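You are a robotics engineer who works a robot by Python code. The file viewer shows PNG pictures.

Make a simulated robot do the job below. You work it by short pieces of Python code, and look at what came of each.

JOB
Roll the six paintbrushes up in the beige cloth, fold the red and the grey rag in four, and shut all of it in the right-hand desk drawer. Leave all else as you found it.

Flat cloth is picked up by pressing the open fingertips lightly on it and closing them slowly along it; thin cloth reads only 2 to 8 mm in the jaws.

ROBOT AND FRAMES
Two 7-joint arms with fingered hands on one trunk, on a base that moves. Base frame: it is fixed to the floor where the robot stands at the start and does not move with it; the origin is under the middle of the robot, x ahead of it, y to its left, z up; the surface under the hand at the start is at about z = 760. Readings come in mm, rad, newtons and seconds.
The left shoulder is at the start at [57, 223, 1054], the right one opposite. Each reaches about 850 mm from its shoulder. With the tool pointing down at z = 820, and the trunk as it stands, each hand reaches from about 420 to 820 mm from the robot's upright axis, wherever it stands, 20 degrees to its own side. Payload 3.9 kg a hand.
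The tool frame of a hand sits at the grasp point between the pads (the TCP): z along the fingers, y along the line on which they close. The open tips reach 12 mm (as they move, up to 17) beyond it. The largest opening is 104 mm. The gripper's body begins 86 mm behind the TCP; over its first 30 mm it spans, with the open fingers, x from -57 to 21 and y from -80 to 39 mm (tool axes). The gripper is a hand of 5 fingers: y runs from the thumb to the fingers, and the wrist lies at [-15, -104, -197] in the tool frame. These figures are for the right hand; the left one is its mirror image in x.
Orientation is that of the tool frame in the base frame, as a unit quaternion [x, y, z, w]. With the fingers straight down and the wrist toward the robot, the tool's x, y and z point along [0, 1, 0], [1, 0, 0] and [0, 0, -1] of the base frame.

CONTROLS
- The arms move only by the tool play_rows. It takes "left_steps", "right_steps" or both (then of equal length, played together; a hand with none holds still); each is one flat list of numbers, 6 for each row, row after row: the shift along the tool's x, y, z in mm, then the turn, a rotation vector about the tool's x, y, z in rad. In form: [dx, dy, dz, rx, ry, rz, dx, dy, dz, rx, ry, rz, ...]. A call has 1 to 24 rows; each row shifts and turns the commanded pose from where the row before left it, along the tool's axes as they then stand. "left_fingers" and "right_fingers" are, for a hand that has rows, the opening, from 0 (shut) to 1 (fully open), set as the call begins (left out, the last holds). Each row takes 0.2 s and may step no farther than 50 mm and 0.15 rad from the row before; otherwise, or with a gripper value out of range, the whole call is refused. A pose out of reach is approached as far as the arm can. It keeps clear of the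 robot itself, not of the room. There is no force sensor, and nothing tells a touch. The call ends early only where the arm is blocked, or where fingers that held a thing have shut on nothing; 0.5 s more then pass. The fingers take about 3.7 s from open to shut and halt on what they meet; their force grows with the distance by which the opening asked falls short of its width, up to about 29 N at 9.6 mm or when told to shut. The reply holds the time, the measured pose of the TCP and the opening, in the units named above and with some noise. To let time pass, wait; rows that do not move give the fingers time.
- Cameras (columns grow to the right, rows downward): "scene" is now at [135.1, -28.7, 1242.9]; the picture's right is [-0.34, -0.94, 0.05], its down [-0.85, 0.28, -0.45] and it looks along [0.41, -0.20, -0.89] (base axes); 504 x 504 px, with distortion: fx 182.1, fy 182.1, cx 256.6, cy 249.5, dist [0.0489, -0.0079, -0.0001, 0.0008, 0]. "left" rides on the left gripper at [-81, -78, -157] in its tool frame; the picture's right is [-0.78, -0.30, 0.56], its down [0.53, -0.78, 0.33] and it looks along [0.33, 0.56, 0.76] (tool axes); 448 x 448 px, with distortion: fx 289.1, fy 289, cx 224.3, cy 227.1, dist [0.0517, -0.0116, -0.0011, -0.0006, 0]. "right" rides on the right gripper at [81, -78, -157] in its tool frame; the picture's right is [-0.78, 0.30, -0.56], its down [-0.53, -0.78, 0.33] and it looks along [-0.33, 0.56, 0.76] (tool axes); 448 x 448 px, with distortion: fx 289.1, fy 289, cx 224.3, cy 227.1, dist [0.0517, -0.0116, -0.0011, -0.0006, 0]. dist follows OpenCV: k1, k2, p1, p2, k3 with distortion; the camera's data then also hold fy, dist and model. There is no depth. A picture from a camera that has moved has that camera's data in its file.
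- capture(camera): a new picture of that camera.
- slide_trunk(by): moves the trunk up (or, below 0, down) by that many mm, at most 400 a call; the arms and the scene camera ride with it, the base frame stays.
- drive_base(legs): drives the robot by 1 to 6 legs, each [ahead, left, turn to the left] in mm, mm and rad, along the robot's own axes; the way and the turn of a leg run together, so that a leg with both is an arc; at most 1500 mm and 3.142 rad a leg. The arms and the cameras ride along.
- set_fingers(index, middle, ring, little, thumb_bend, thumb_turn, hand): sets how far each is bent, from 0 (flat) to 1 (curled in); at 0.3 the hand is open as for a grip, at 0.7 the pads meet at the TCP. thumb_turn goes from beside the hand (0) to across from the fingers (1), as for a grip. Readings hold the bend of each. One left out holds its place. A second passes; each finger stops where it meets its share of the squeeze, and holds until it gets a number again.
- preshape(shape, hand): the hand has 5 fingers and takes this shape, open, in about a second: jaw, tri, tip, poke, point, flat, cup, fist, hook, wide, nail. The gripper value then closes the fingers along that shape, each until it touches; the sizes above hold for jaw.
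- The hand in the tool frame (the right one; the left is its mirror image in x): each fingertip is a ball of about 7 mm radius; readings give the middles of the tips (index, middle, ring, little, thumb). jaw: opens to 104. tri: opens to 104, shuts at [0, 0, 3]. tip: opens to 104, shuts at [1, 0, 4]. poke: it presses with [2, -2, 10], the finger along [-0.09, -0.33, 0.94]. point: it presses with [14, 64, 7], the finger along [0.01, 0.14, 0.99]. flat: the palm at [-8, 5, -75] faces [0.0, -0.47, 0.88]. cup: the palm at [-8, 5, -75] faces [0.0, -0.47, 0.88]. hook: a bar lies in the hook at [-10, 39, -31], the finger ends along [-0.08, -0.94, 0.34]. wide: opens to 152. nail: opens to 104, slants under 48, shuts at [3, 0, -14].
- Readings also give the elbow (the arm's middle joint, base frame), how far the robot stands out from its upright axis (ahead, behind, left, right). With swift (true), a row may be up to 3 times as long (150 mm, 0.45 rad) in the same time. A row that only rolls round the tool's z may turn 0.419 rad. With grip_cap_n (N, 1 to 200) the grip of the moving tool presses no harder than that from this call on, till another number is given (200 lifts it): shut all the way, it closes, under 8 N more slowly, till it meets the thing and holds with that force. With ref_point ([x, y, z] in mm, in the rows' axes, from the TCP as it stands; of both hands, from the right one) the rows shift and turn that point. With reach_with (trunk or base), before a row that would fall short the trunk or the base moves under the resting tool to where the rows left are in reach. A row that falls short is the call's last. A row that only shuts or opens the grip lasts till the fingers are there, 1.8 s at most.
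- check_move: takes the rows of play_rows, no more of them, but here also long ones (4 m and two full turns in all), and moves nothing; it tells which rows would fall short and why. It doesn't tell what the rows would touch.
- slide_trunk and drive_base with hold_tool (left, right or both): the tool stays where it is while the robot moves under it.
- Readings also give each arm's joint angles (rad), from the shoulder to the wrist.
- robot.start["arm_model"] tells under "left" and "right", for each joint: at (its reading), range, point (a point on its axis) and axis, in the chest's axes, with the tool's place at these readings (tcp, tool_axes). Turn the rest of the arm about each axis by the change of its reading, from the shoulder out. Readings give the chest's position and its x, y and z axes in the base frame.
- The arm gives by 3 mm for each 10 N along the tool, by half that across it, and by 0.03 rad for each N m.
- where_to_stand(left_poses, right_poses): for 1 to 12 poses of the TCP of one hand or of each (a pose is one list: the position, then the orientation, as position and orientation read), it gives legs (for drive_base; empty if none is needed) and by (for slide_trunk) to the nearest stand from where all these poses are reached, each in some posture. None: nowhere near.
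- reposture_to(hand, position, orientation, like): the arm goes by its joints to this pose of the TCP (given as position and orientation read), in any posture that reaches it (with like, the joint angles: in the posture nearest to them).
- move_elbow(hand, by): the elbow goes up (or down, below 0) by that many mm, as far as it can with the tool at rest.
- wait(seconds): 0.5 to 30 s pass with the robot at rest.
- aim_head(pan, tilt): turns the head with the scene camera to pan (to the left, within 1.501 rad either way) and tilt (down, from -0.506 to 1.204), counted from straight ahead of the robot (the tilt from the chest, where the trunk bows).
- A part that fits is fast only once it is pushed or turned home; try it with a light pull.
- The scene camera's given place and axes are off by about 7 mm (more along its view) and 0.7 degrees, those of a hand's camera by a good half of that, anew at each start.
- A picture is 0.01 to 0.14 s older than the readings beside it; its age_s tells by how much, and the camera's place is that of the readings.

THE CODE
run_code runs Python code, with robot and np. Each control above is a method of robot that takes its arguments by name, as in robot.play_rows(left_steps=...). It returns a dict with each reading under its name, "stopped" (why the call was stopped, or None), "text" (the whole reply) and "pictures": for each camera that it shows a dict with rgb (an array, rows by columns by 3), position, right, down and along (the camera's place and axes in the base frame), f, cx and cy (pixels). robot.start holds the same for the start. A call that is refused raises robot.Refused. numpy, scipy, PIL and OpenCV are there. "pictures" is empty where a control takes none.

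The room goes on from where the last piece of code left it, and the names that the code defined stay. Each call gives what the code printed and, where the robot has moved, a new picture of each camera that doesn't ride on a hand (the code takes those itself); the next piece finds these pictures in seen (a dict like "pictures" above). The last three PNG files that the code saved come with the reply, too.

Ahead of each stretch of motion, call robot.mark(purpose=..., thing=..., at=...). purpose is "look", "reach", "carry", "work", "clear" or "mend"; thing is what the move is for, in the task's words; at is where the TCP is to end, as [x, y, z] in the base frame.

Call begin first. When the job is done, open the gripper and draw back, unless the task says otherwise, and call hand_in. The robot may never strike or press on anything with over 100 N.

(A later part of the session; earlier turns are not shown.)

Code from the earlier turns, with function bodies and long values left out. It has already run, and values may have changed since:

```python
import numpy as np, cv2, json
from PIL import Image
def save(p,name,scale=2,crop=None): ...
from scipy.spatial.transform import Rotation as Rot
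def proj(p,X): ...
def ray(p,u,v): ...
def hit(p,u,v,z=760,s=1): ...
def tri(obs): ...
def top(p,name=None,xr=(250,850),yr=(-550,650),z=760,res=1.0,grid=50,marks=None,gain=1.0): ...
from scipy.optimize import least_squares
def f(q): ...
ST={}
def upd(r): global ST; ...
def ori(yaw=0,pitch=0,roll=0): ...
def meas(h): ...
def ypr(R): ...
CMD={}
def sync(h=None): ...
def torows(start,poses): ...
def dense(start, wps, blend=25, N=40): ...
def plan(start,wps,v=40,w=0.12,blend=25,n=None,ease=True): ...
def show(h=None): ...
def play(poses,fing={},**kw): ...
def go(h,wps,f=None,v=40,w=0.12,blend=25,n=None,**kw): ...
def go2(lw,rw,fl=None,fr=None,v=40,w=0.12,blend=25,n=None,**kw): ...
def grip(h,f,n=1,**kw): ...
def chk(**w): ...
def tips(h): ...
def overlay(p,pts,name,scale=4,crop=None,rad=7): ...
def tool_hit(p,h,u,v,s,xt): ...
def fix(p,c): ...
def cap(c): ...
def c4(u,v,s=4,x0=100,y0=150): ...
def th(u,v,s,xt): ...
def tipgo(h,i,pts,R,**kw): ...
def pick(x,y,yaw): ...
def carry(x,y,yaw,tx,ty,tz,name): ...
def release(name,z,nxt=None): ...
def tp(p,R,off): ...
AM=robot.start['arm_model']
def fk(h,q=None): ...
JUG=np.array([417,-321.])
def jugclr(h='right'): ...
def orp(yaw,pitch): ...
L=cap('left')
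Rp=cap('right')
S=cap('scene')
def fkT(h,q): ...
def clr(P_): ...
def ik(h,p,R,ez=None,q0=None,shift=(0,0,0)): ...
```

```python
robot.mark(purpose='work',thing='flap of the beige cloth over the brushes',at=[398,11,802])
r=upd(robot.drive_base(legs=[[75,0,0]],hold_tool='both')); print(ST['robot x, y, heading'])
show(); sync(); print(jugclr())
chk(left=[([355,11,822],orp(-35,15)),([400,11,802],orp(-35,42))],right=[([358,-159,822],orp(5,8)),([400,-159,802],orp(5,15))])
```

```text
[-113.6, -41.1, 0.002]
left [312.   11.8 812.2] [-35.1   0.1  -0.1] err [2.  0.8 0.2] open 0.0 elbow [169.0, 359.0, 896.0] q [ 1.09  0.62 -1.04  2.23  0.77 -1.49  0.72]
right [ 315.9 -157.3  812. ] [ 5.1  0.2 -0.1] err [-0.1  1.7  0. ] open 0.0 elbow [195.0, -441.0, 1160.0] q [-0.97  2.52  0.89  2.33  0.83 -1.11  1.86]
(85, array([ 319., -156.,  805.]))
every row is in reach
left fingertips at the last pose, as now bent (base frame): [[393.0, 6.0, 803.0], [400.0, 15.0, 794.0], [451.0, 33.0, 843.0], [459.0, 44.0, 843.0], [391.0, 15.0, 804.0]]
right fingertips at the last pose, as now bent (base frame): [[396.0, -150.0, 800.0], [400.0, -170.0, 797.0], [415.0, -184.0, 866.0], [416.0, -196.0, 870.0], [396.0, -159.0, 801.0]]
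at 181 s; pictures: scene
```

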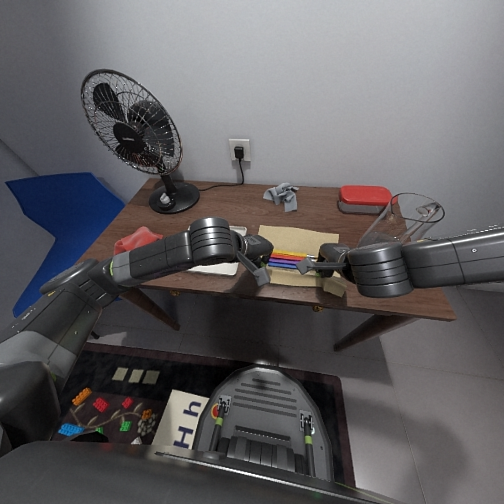

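```python
go2([([335,11,822],orp(-35,8)),([365,11,820],orp(-35,22)),([392,11,803],orp(-35,40))],
    [([338,-158,822],orp(5,3)),([367,-158,820],orp(5,8)),([392,-158,803],orp(5,15))],v=10,w=0.08,blend=15)
show(); print(jugclr())
def look3(crop=(220,200,380,320)):
    global L,Rp,S
    L=cap('left'); Rp=cap('right'); S=cap('scene'); save(L,'a.png',2); save(Rp,'b.png',2); save(S,'c.png',6,crop)
look3()
```

```text
left [391.8  11.1 803.4] [-42.2  31.9 -25.4] err [-0.2  0.1  0.4] open 0.0 elbow [232.0, 273.0, 927.0] q [ 1.29  0.32 -0.96  1.3   1.37 -1.69  0.35]
right [ 391.7 -158.   803.7] [ 5.2 15.   1.4] err [-0.3  0.   0.7] open 0.0 elbow [212.0, -428.0, 1138.0] q [-1.06  2.56  1.01  1.86  1.36 -0.97  1.27]
(43, array([ 327., -227., 1037.]))
at 185 s; pictures: scene, a.png, b.png, c.png
```

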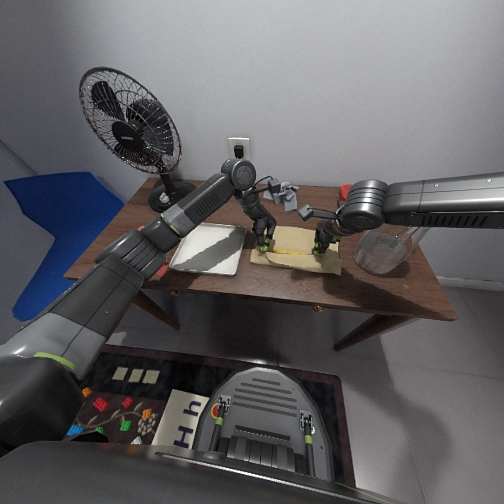

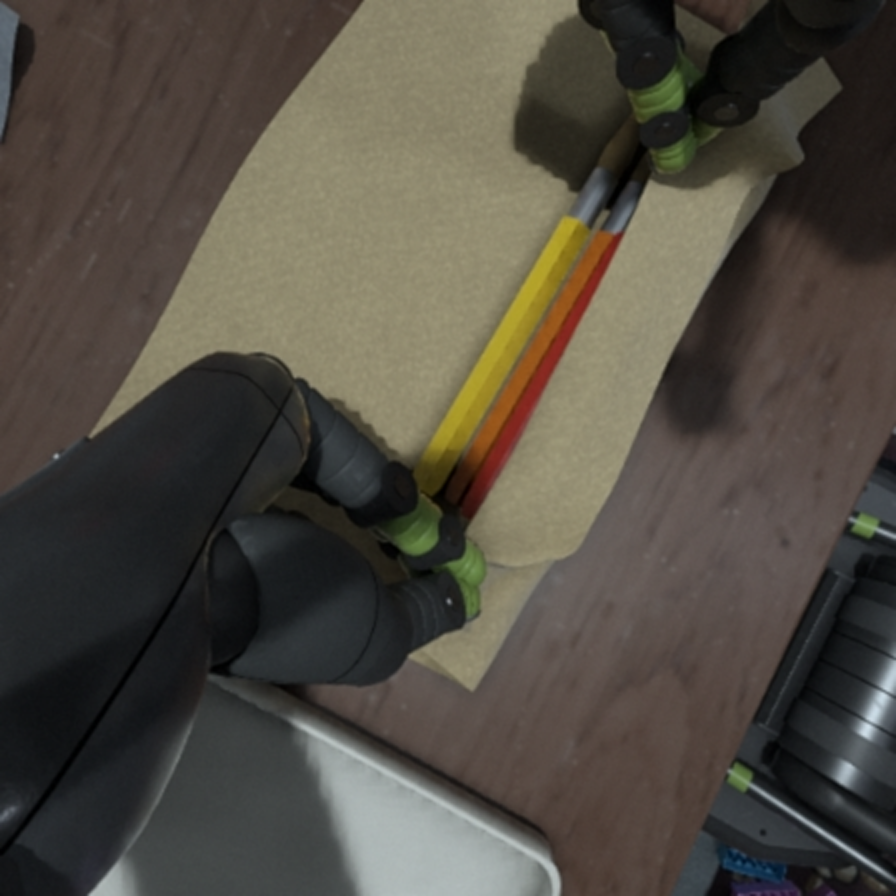

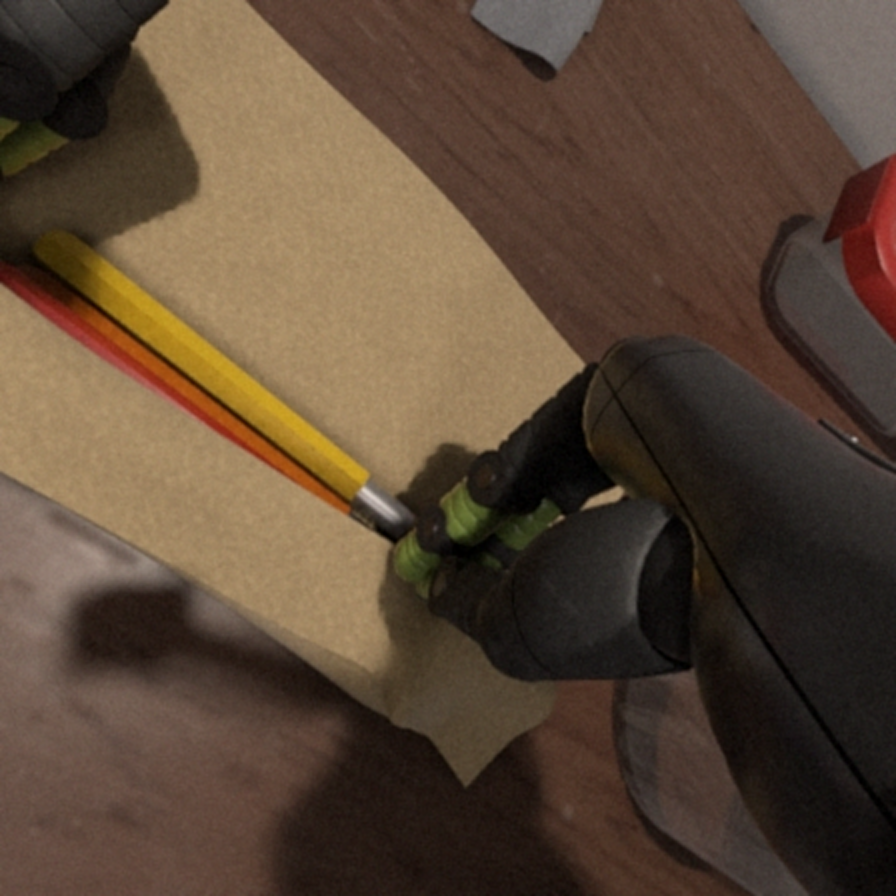

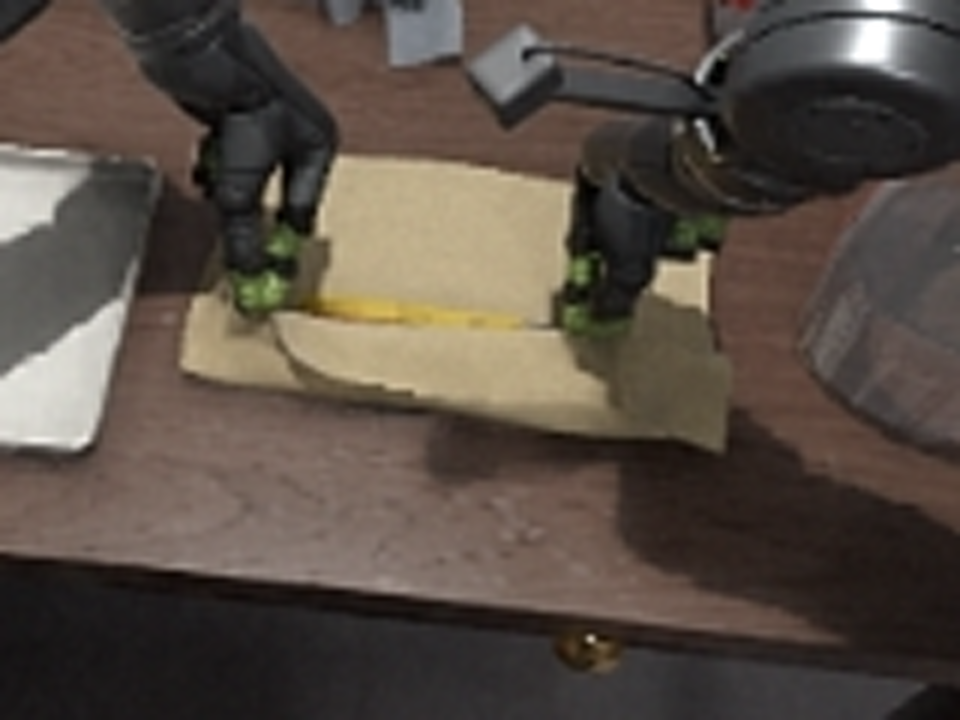

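```python
go2([([400,11,797],orp(-35,42))],[([399,-158,798],orp(5,15))],v=6)
robot.mark(purpose='clear',thing='flap of the beige cloth',at=[400,25,850])
grip(['left','right'],22/104,n=1)
look3()
save(L,'a0.png',2)
go2([([405,14,820],orp(-35,40)),([395,25,850],orp(-35,30))],[([400,-158,820],orp(5,12)),([375,-165,850],orp(5,3))],v=12,blend=15)
show(); print(jugclr())
look3()
```

```text
left [395.1  25.3 850.2] [-38.9  24.3 -18.4] err [0.1 0.3 0.2] open 24.6 elbow [228.0, 299.0, 944.0] q [ 1.32  0.41 -0.92  1.48  1.33 -1.69  0.4 ]
right [ 374.4 -165.1  850. ] [5.  2.8 0.4] err [-0.6 -0.1  0. ] open 22.6 elbow [185.0, -457.0, 1155.0] q [-0.98  2.45  1.04  2.11  1.09 -1.06  1.5 ]
(55, array([ 366., -167.,  871.]))
at 195 s; pictures: scene, a.png, b.png, c.png
```

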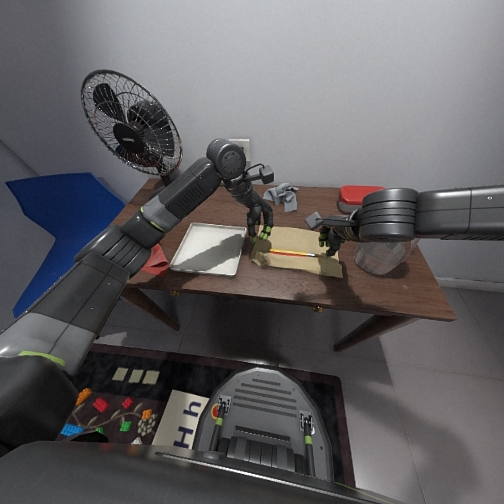

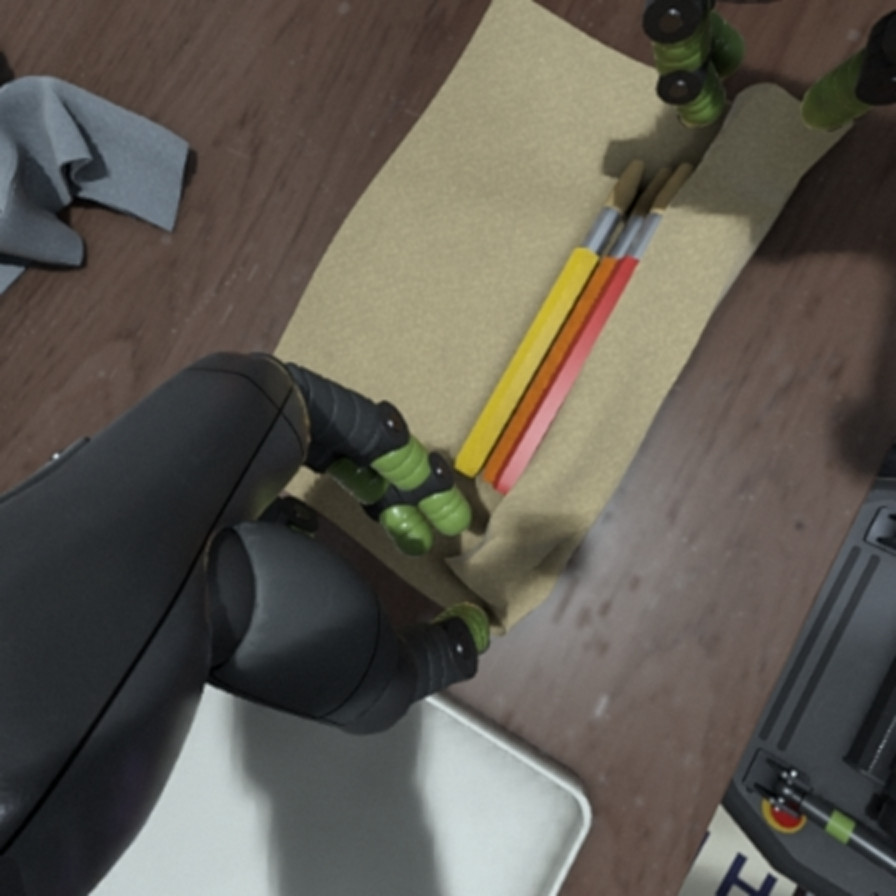

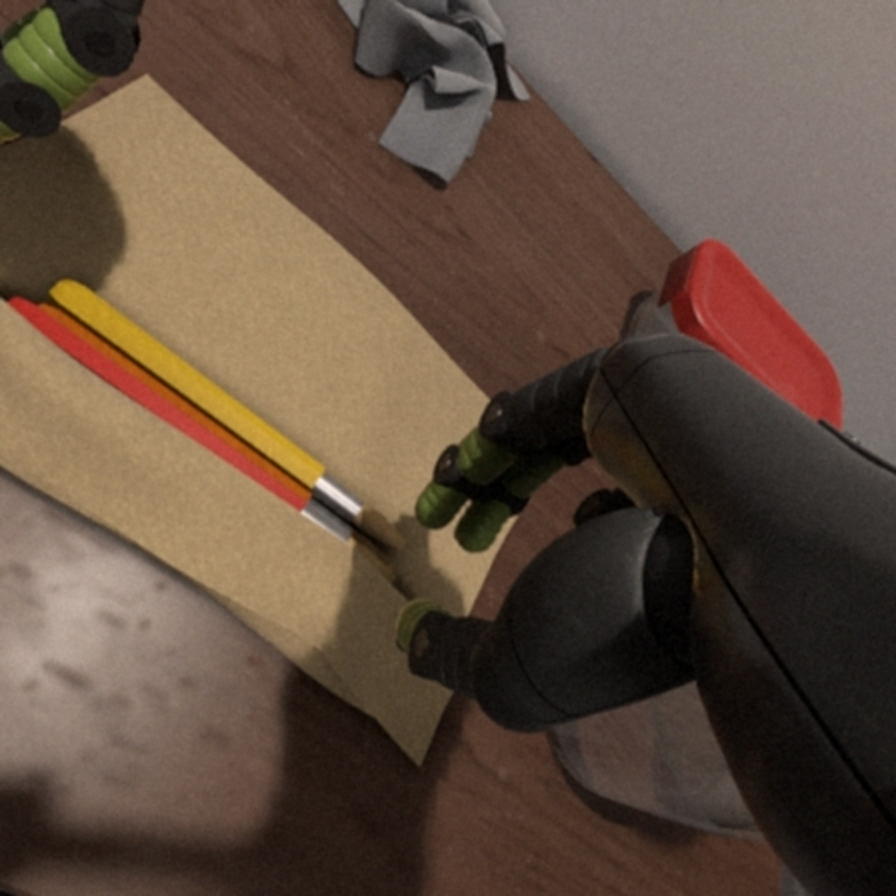

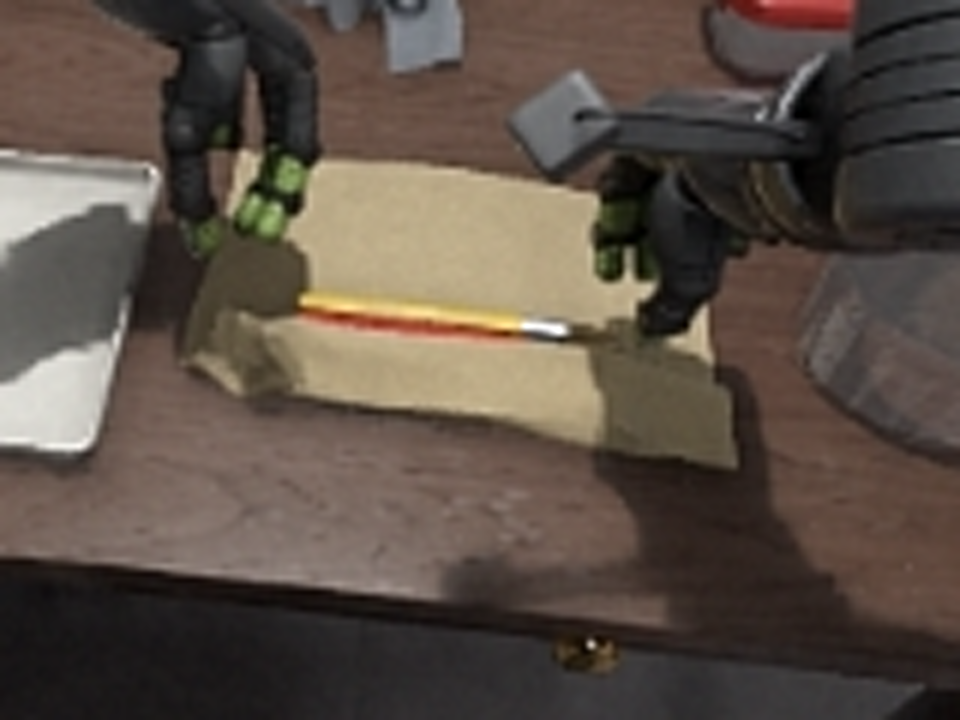

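```python
def avg(c,n=4):
    ps=[cap(c) for i in range(n)]; p=dict(ps[0]); p['rgb']=np.mean([q['rgb'] for q in ps],0).round().astype(np.uint8); return p
def enh(name,clip=3.0):
    im=np.array(Image.open(name)); lab=cv2.cvtColor(im,cv2.COLOR_RGB2LAB); lab[...,0]=cv2.createCLAHE(clip,(4,4)).apply(lab[...,0]); Image.fromarray(cv2.cvtColor(lab,cv2.COLOR_LAB2RGB)).save(name)
L=avg('left'); Rp=avg('right'); S=avg('scene')
top(L,'a.png',xr=(300,460),yr=(-270,80),z=775,res=0.3,grid=20); enh('a.png')
top(Rp,'b.png',xr=(300,460),yr=(-270,80),z=775,res=0.3,grid=20); enh('b.png')
top(S,'c.png',xr=(300,460),yr=(-270,80),z=775,res=0.3,grid=20); enh('c.png')
```

```text
at 195 s; pictures: a.png, b.png, c.png
```

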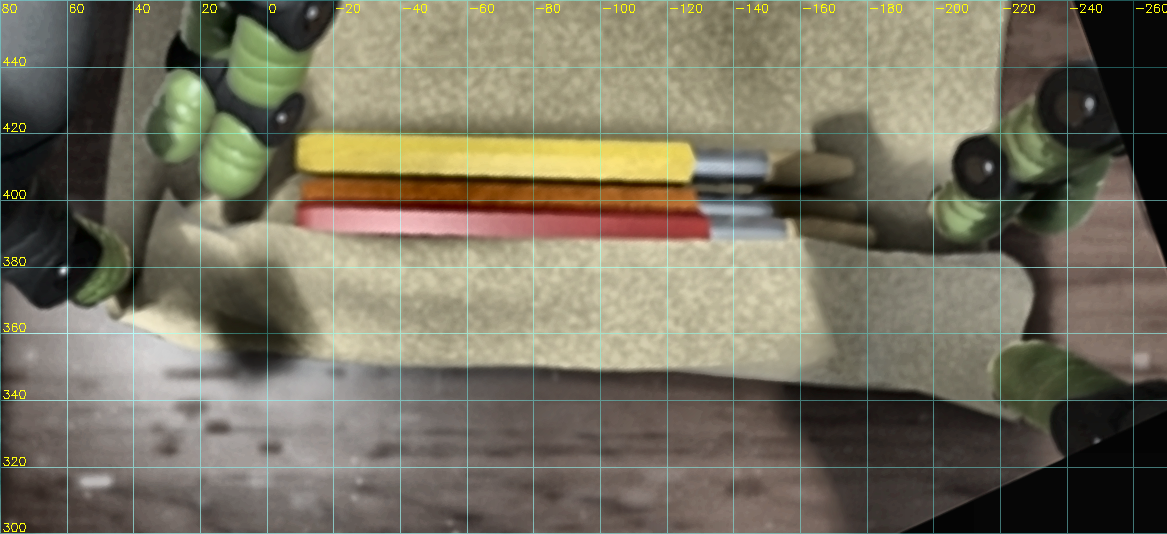

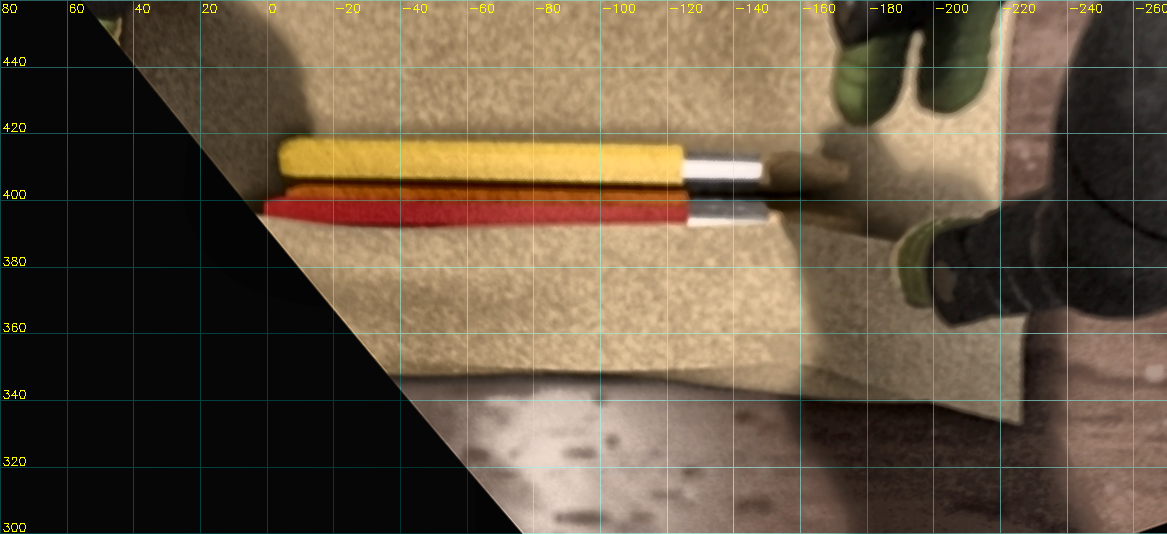

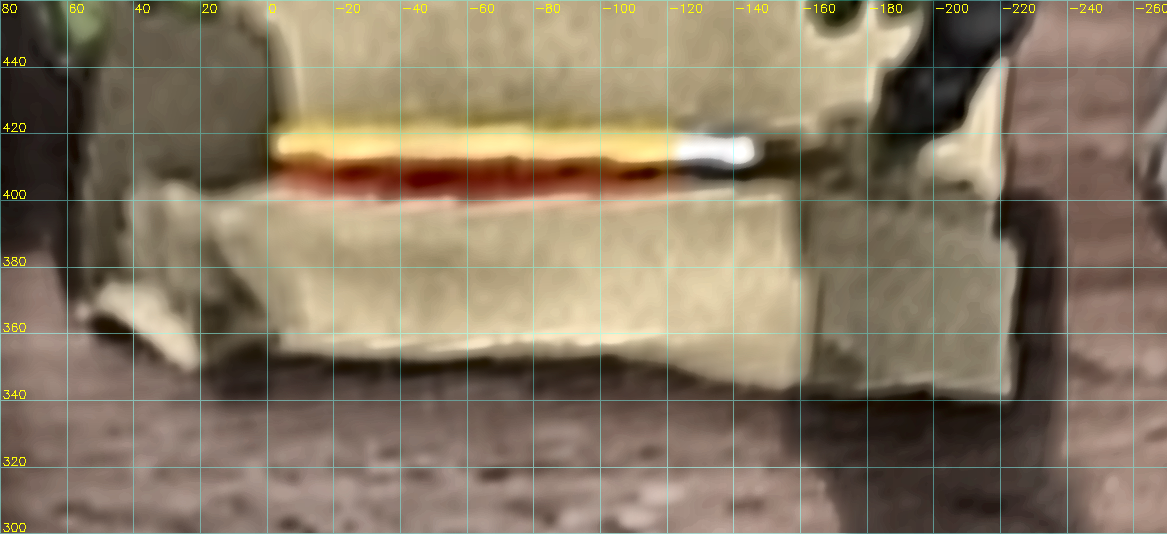

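```python
def at(tip,R,off): return (np.array(tip,float)-R.apply(np.array(off,float)),R)
TH=[-0.5,-20.5,3.0]
Rh=ori(0,-35)
robot.mark(purpose='reach',thing='hem of the beige cloth',at=[359,-95,784])
lw=[([365,-20,850],ori(-15,0)),at([325,-95,810],Rh,TH),at([328,-95,775],Rh,TH)]
rw=[([280,-190,880],ori(5)),([215,-290,920],ori(3)),([190,-370,940],ori())]
chk(left=lw,right=rw)
go2(lw,rw,fl=26/104,v=30,blend=30)
show(); print(tips('left')[[0,1,4]])
look3(); top(L,'b.png',xr=(300,460),yr=(-270,80),z=772,res=0.3,grid=20)
```

```text
right hand would fall short: row 2, 3 (row 2: joint 4 at its end (1 is at the shoulder); short by 115.0 mm and 0.035 rad; the last pose is in reach with the trunk moved by -100.0 mm; with reach_with the robot looks for a place from which the rows are in reach)
left fingertips at the last pose, as now bent (base frame): [[360.0, -104.0, 796.0], [361.0, -87.0, 797.0], [305.0, -70.0, 831.0], [301.0, -58.0, 836.0], [328.0, -95.0, 775.0]]
right fingertips at the last pose, as now bent (base frame): [[207.0, -361.0, 936.0], [208.0, -378.0, 937.0], [182.0, -395.0, 995.0], [181.0, -406.0, 1002.0], [170.0, -370.0, 937.0]]
left [369.5 -14.1 849.5] [-18.    3.9  -2.1] err [26.4 80.4 60.3] open 27.0 elbow [220.0, 307.0, 931.0] q [ 1.28  0.44 -1.08  1.99  0.81 -1.65  0.97]
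right [ 275.1 -202.3  883.9] [ 4.9  0.2 -0.2] err [ 85.1 167.7 -56.1] open 22.6 elbow [124.0, -511.0, 1166.0] q [-0.81  2.23  1.03  2.51  1.06 -1.22  1.62]
[[385.7 -28.7 844.5]
 [390.2 -13.  844.2]
 [350.2  -8.  848. ]]
at 197 s; pictures: scene, a.png, c.png, b.png
```

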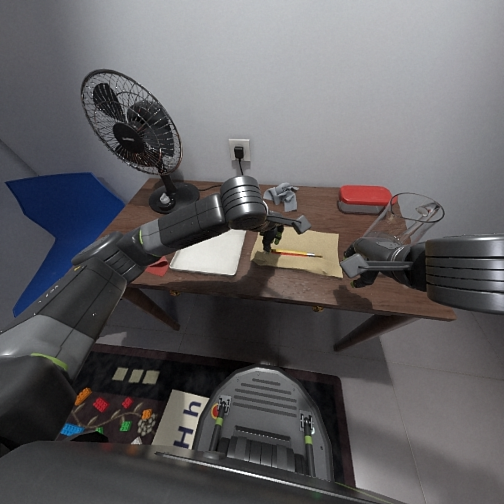

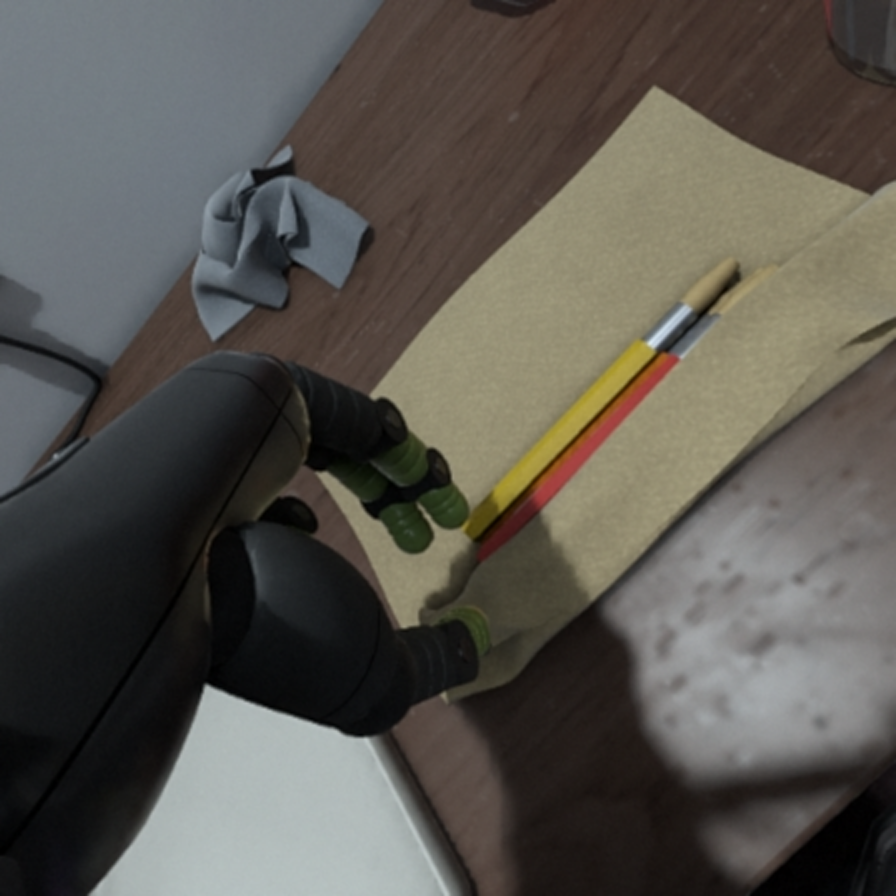

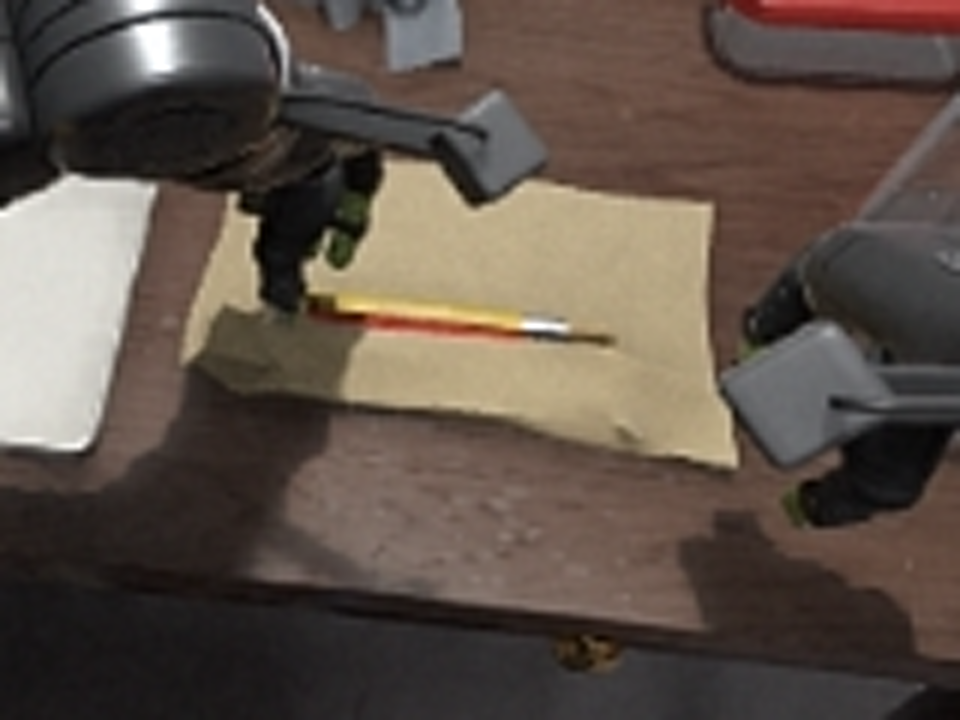

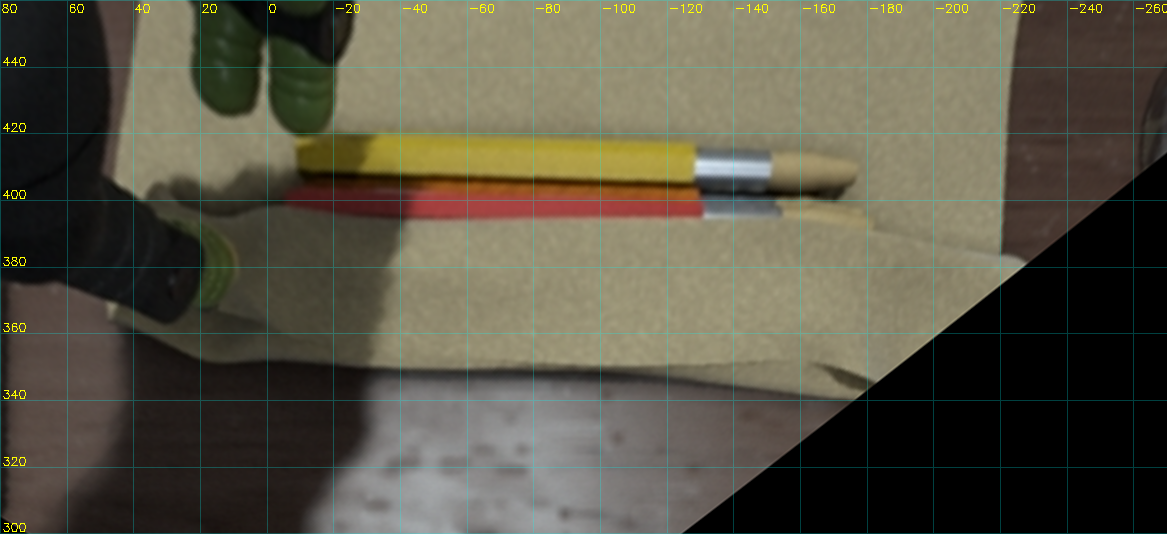

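```python
sync()
def play(poses,fing={},check=True,tol=9,**kw):
    n=len(next(iter(poses.values()))); r=None
    for i in range(0,n,24):
        a={h+'_steps':torows(CMD[h],ps[i:i+24]) for h,ps in poses.items()}
        if check:
            t=robot.check_move(**a)['text']
            if 'fall short' in t: print(t); raise RuntimeError('out of reach, not moved')
        for h in poses:
            if i==0 and fing.get(h) is not None: a[h+'_fingers']=float(fing[h])
        r=upd(robot.play_rows(**a,**kw))
        for h,ps in poses.items(): CMD[h]=ps[i:i+24][-1]
        bad=[h for h in poses if np.linalg.norm(meas(h)[0]-CMD[h][0])>tol]
        if r['stopped'] or bad:
            print(r['text']); show()
            for h in poses: sync(h)
            raise RuntimeError('stopped or short')
    return r
lw=[at([325,-85,830],ori(-4,-22),TH),at([326,-95,790],Rh,TH)]
rw=[([265,-300,900],ori(0,-3)),([235,-470,930],ori(-10,-5))]
go2(lw,rw,v=30,blend=30)
show(); print(tips('left')[[0,1,4]],jugclr())
L=avg('left'); save(L,'a.png',2); top(L,'b.png',xr=(300,460),yr=(-270,80),z=772,res=0.3,grid=20); save(L,'c.png',5,(200,160,400,340)); enh('c.png')
```

```text
right hand would fall short: row 1, 2, 3, 4, 6 (row 1: joint 4 at its end (1 is at the shoulder); short by 7.0 mm and 0.017 rad; another posture of the arm reaches the last pose; with reach_with the robot looks for a place from which the rows are in reach)
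left fingertips at the last pose, as now bent (base frame): [[360.0, -103.0, 812.0], [360.0, -86.0, 812.0], [304.0, -69.0, 846.0], [299.0, -57.0, 850.0], [327.0, -94.0, 790.0]]
right fingertips at the last pose, as now bent (base frame): [[254.0, -464.0, 927.0], [252.0, -481.0, 929.0], [218.0, -492.0, 984.0], [214.0, -503.0, 991.0], [216.0, -466.0, 925.0]]
Traceback (most recent call last):
  File "code62", line 22, in <module>
    go2(lw,rw,v=30,blend=30)
    ~~~^^^^^^^^^^^^^^^^^^^^^
  File "code6", line 77, in go2
    return play({'left':plan(CMD['left'],lw,v,w,blend,n),'right':plan(CMD['right'],rw,v,w,blend,n)},{'left':fl,'right':fr},**kw)
  File "code62", line 9, in play
    if 'fall short' in t: print(t); raise RuntimeError('out of reach, not moved')
                                    ^^^^^^^^^^^^^^^^^^^^^^^^^^^^^^^^^^^^^^^^^^^^^
RuntimeError: out of reach, not moved
at 197 s; pictures: scene
```

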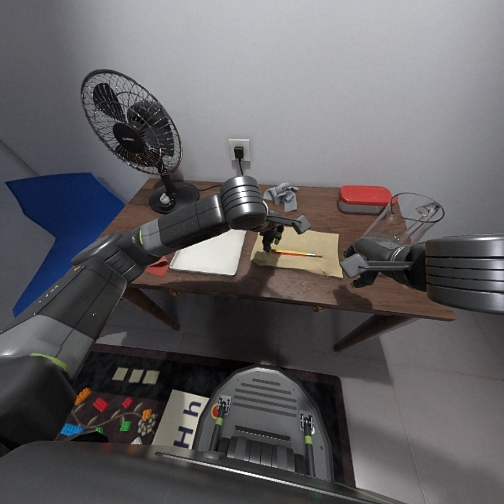

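```python
rw=[([268,-260,905],ori(0,10)),([255,-340,925],ori(-4,14)),([235,-480,935],ori(-10,12))]
go2(lw,rw,v=30,blend=30)
show(); print(tips('left')[[0,1,4]],jugclr())
L=avg('left'); save(L,'a.png',2); top(L,'b.png',xr=(300,460),yr=(-270,80),z=772,res=0.3,grid=20); save(L,'c.png',5,(200,160,400,340)); enh('c.png')
```

```text
left [341.6 -94.1 803.7] [ -0.2 -35.1   0.2] err [ 0.5  0.4 -0.5] open 27.0 elbow [217.0, 216.0, 878.0] q [ 1.17  0.16 -1.65  2.05 -0.28 -1.9   1.56]
right [ 234.2 -479.9  935.1] [-9.8 12.1  0.3] err [-0.8  0.1  0.1] open 22.6 elbow [-80.0, -587.0, 1012.0] q [-0.5   1.38  1.12  2.17  1.44 -1.66  0.57]
[[ 360.4 -103.   812.1]
 [ 359.9  -86.6  812. ]
 [ 326.8  -94.1  789.8]] (132, array([ 238., -478.,  928.]))
at 200 s; pictures: scene, a.png, b.png, c.png
```

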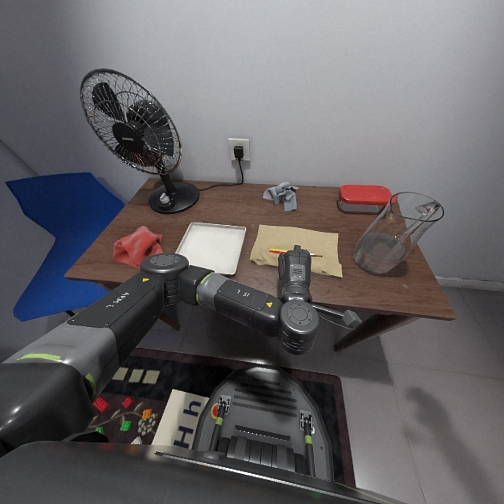

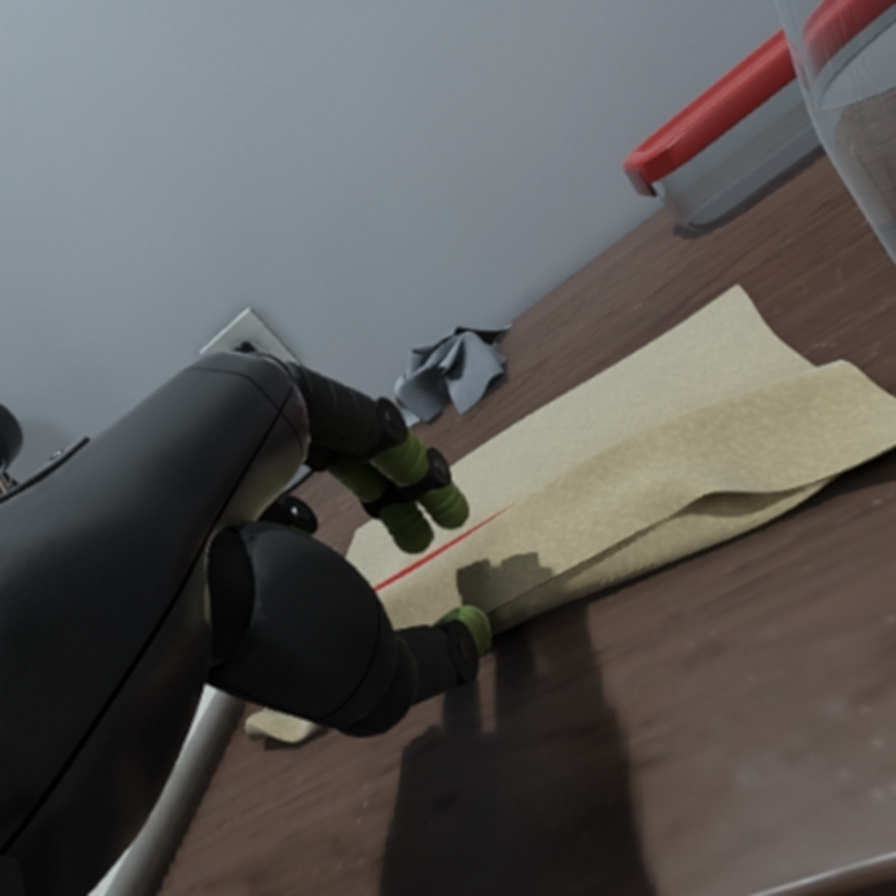

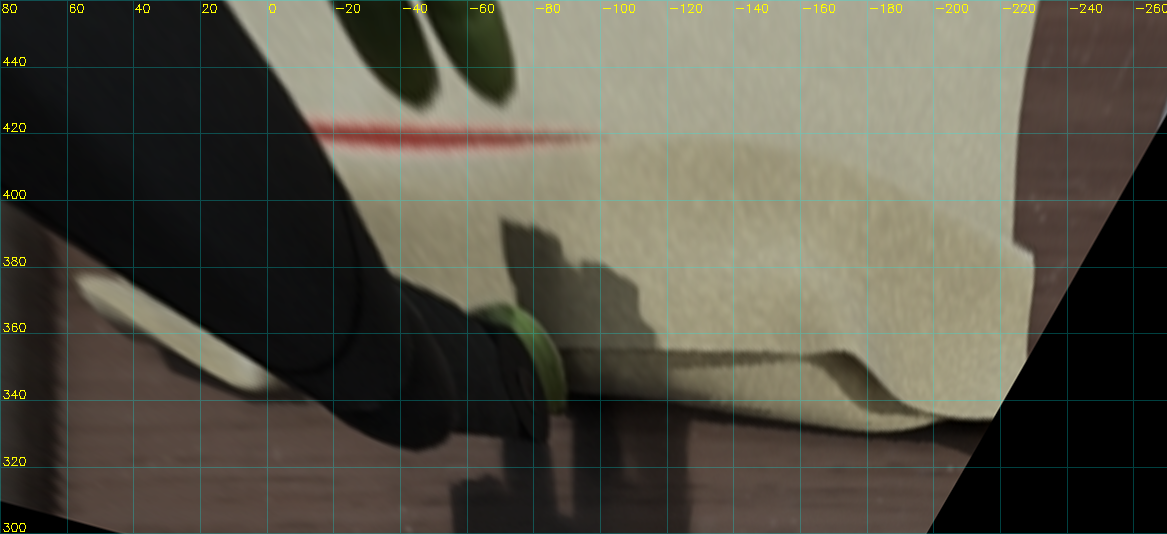

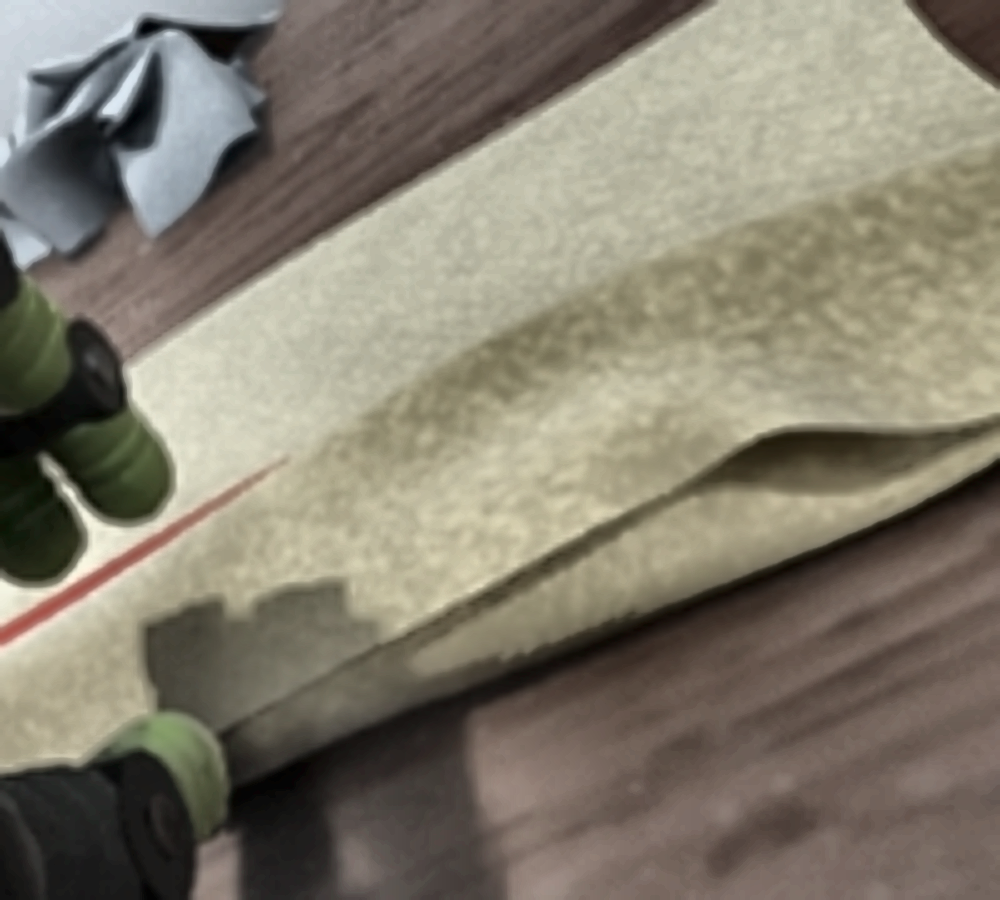

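```python
TH=ST['left_fingertips'][4]
go('left',[at(p,Rh,TH) for p in [[331,-100,773],[346,-100,771.5],[351,-100,778],[355,-100,786]]],v=[8,5,4,4],blend=4)
show('left'); print(tips('left')[[0,1,4]])
L=avg('left'); save(L,'a.png',2); save(L,'c.png',5,(180,190,380,370)); enh('c.png')
```

```text
left [370.3 -99.5 799.5] [ -0.1 -35.    0.1] err [ 0.5  0.4 -0.4] open 27.0 elbow [219.0, 216.0, 883.0] q [ 1.18  0.16 -1.62  1.96 -0.25 -1.8   1.56]
[[ 389.1 -108.3  807.9]
 [ 388.6  -91.9  807.8]
 [ 354.8  -99.4  784.5]]
at 204 s; pictures: scene, a.png, c.png
```

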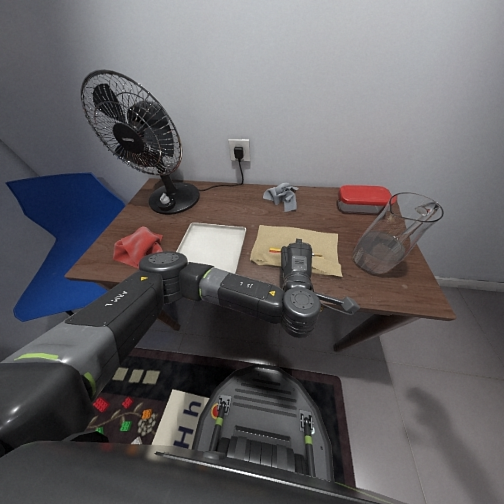

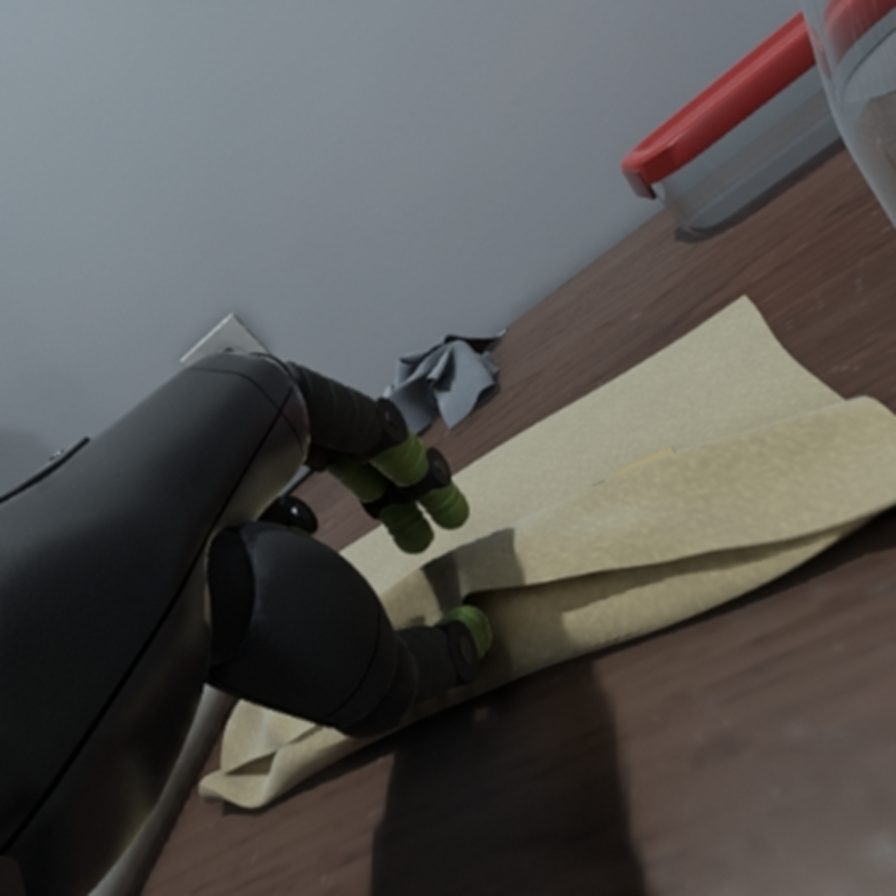

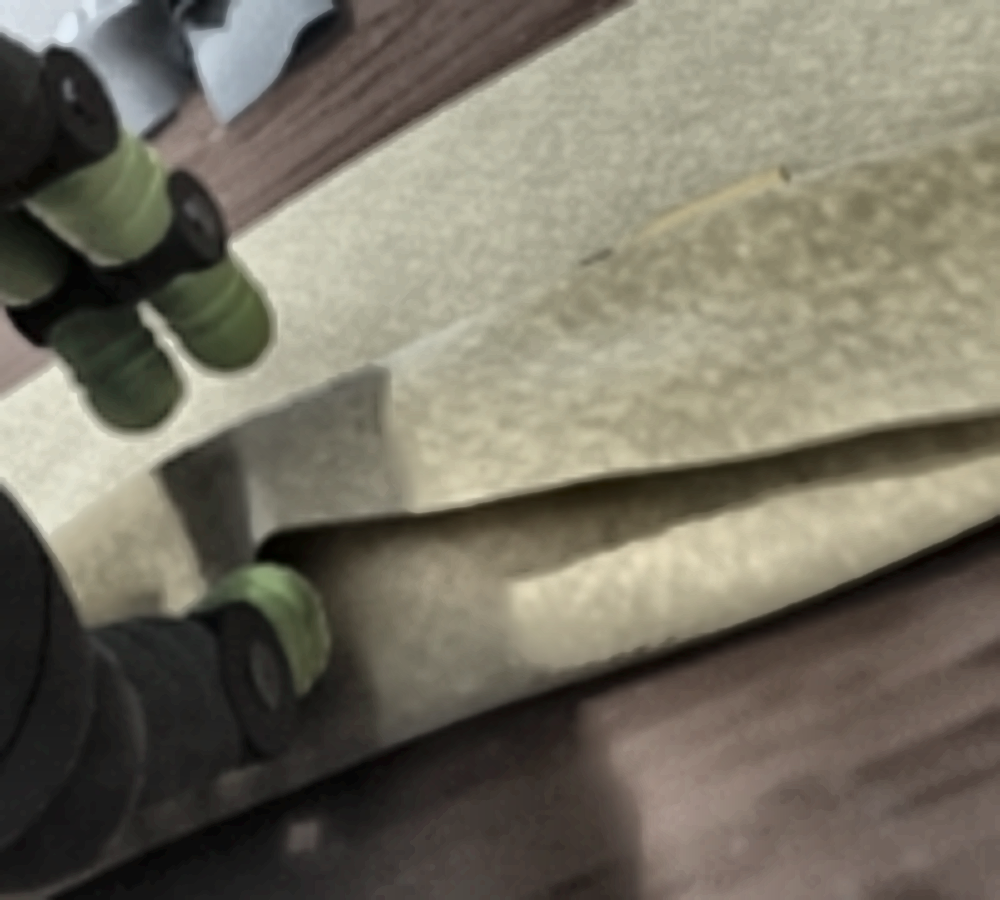

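```python
p=CMD['left'][0]
go('left',[(p+[-1,0,-5],Rh)],f=0,n=5,grip_cap_n=15); grip('left',0,n=1)
robot.mark(purpose='work',thing='hem of the beige cloth over the brushes',at=[428,-97,785])
go('left',[([380,-99,815],ori(0,-22))],v=7,w=0.08)
show('left')
L=avg('left'); save(L,'a.png',2); S=cap('scene'); save(S,'c.png',6,(220,200,380,320))
```

```text
left [380.1 -98.9 814. ] [ -0.2 -21.9   0.2] err [ 0.1  0.1 -1. ] open 0.0 elbow [228.0, 215.0, 897.0] q [ 1.22  0.16 -1.43  1.94  0.06 -1.78  1.44]
at 215 s; pictures: scene, a.png, c.png
```

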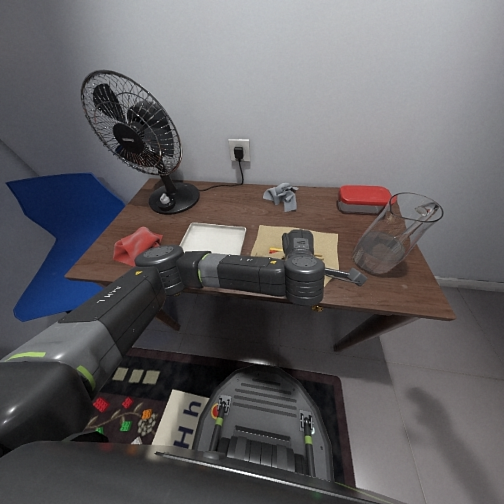

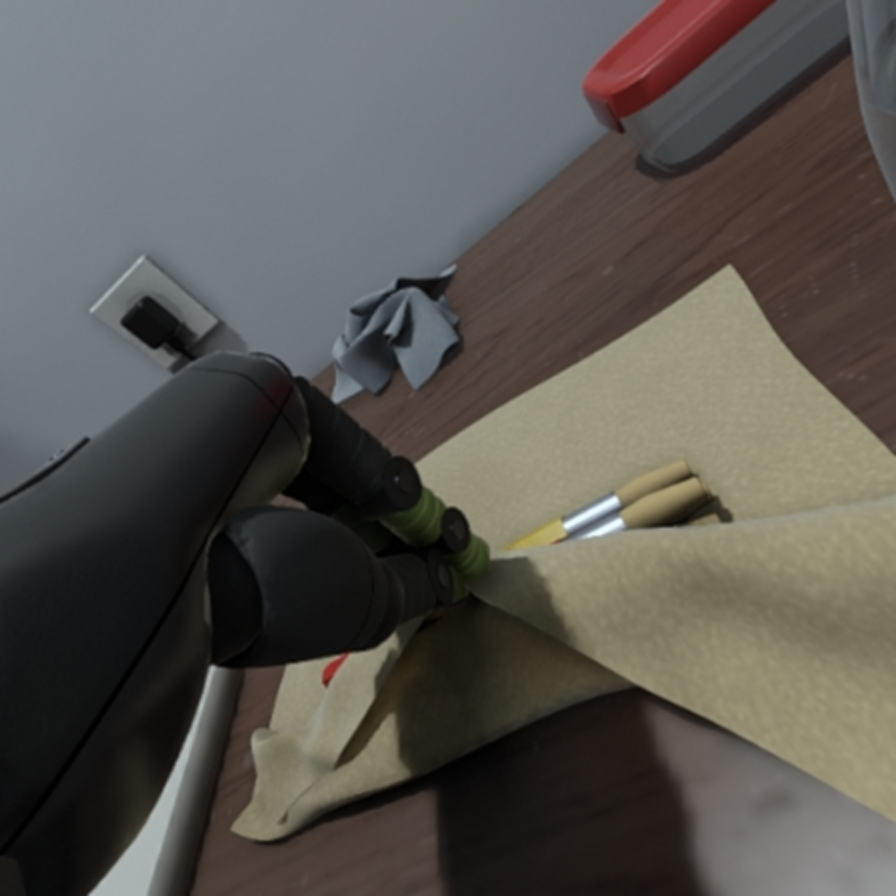

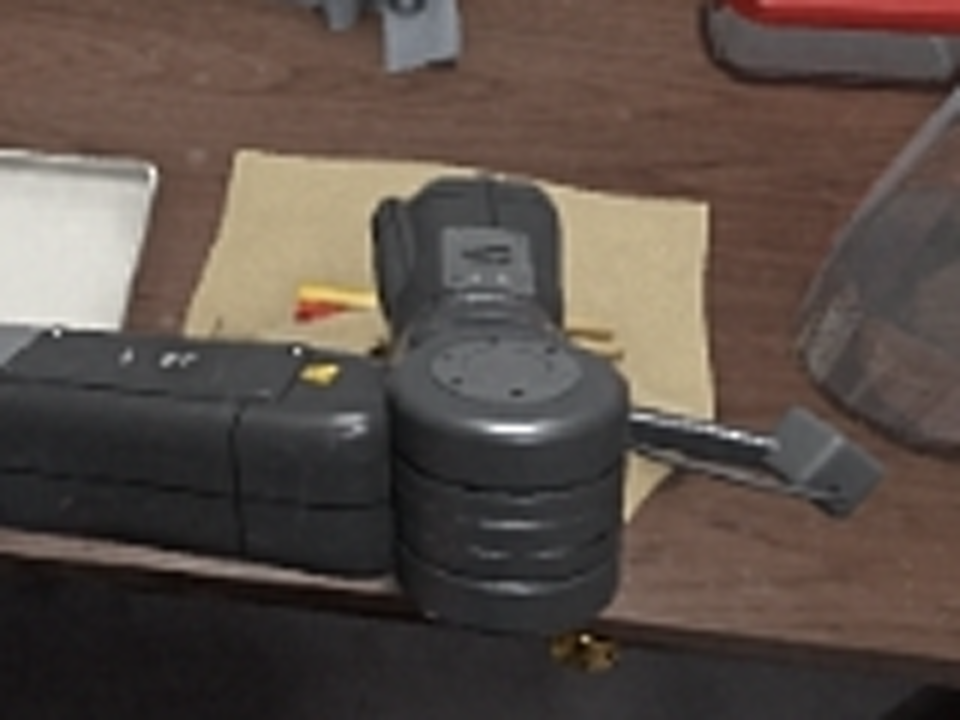

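```python
go('left',[([385,-99,845],ori(0,0)),([405,-99,846],ori(0,22))],v=8,w=0.09,blend=15)
show('left')
L=avg('left'); save(L,'a.png',2); S=cap('scene'); save(S,'c.png',6,(220,200,380,320))
```

```text
left [405.  -98.7 845.1] [-0.1 22.   0.1] err [ 0.   0.3 -0.9] open 0.0 elbow [265.0, 191.0, 1000.0] q [ 1.55  0.08 -1.28  1.37  1.08 -1.7   1.18]
at 223 s; pictures: scene, a.png, c.png
```

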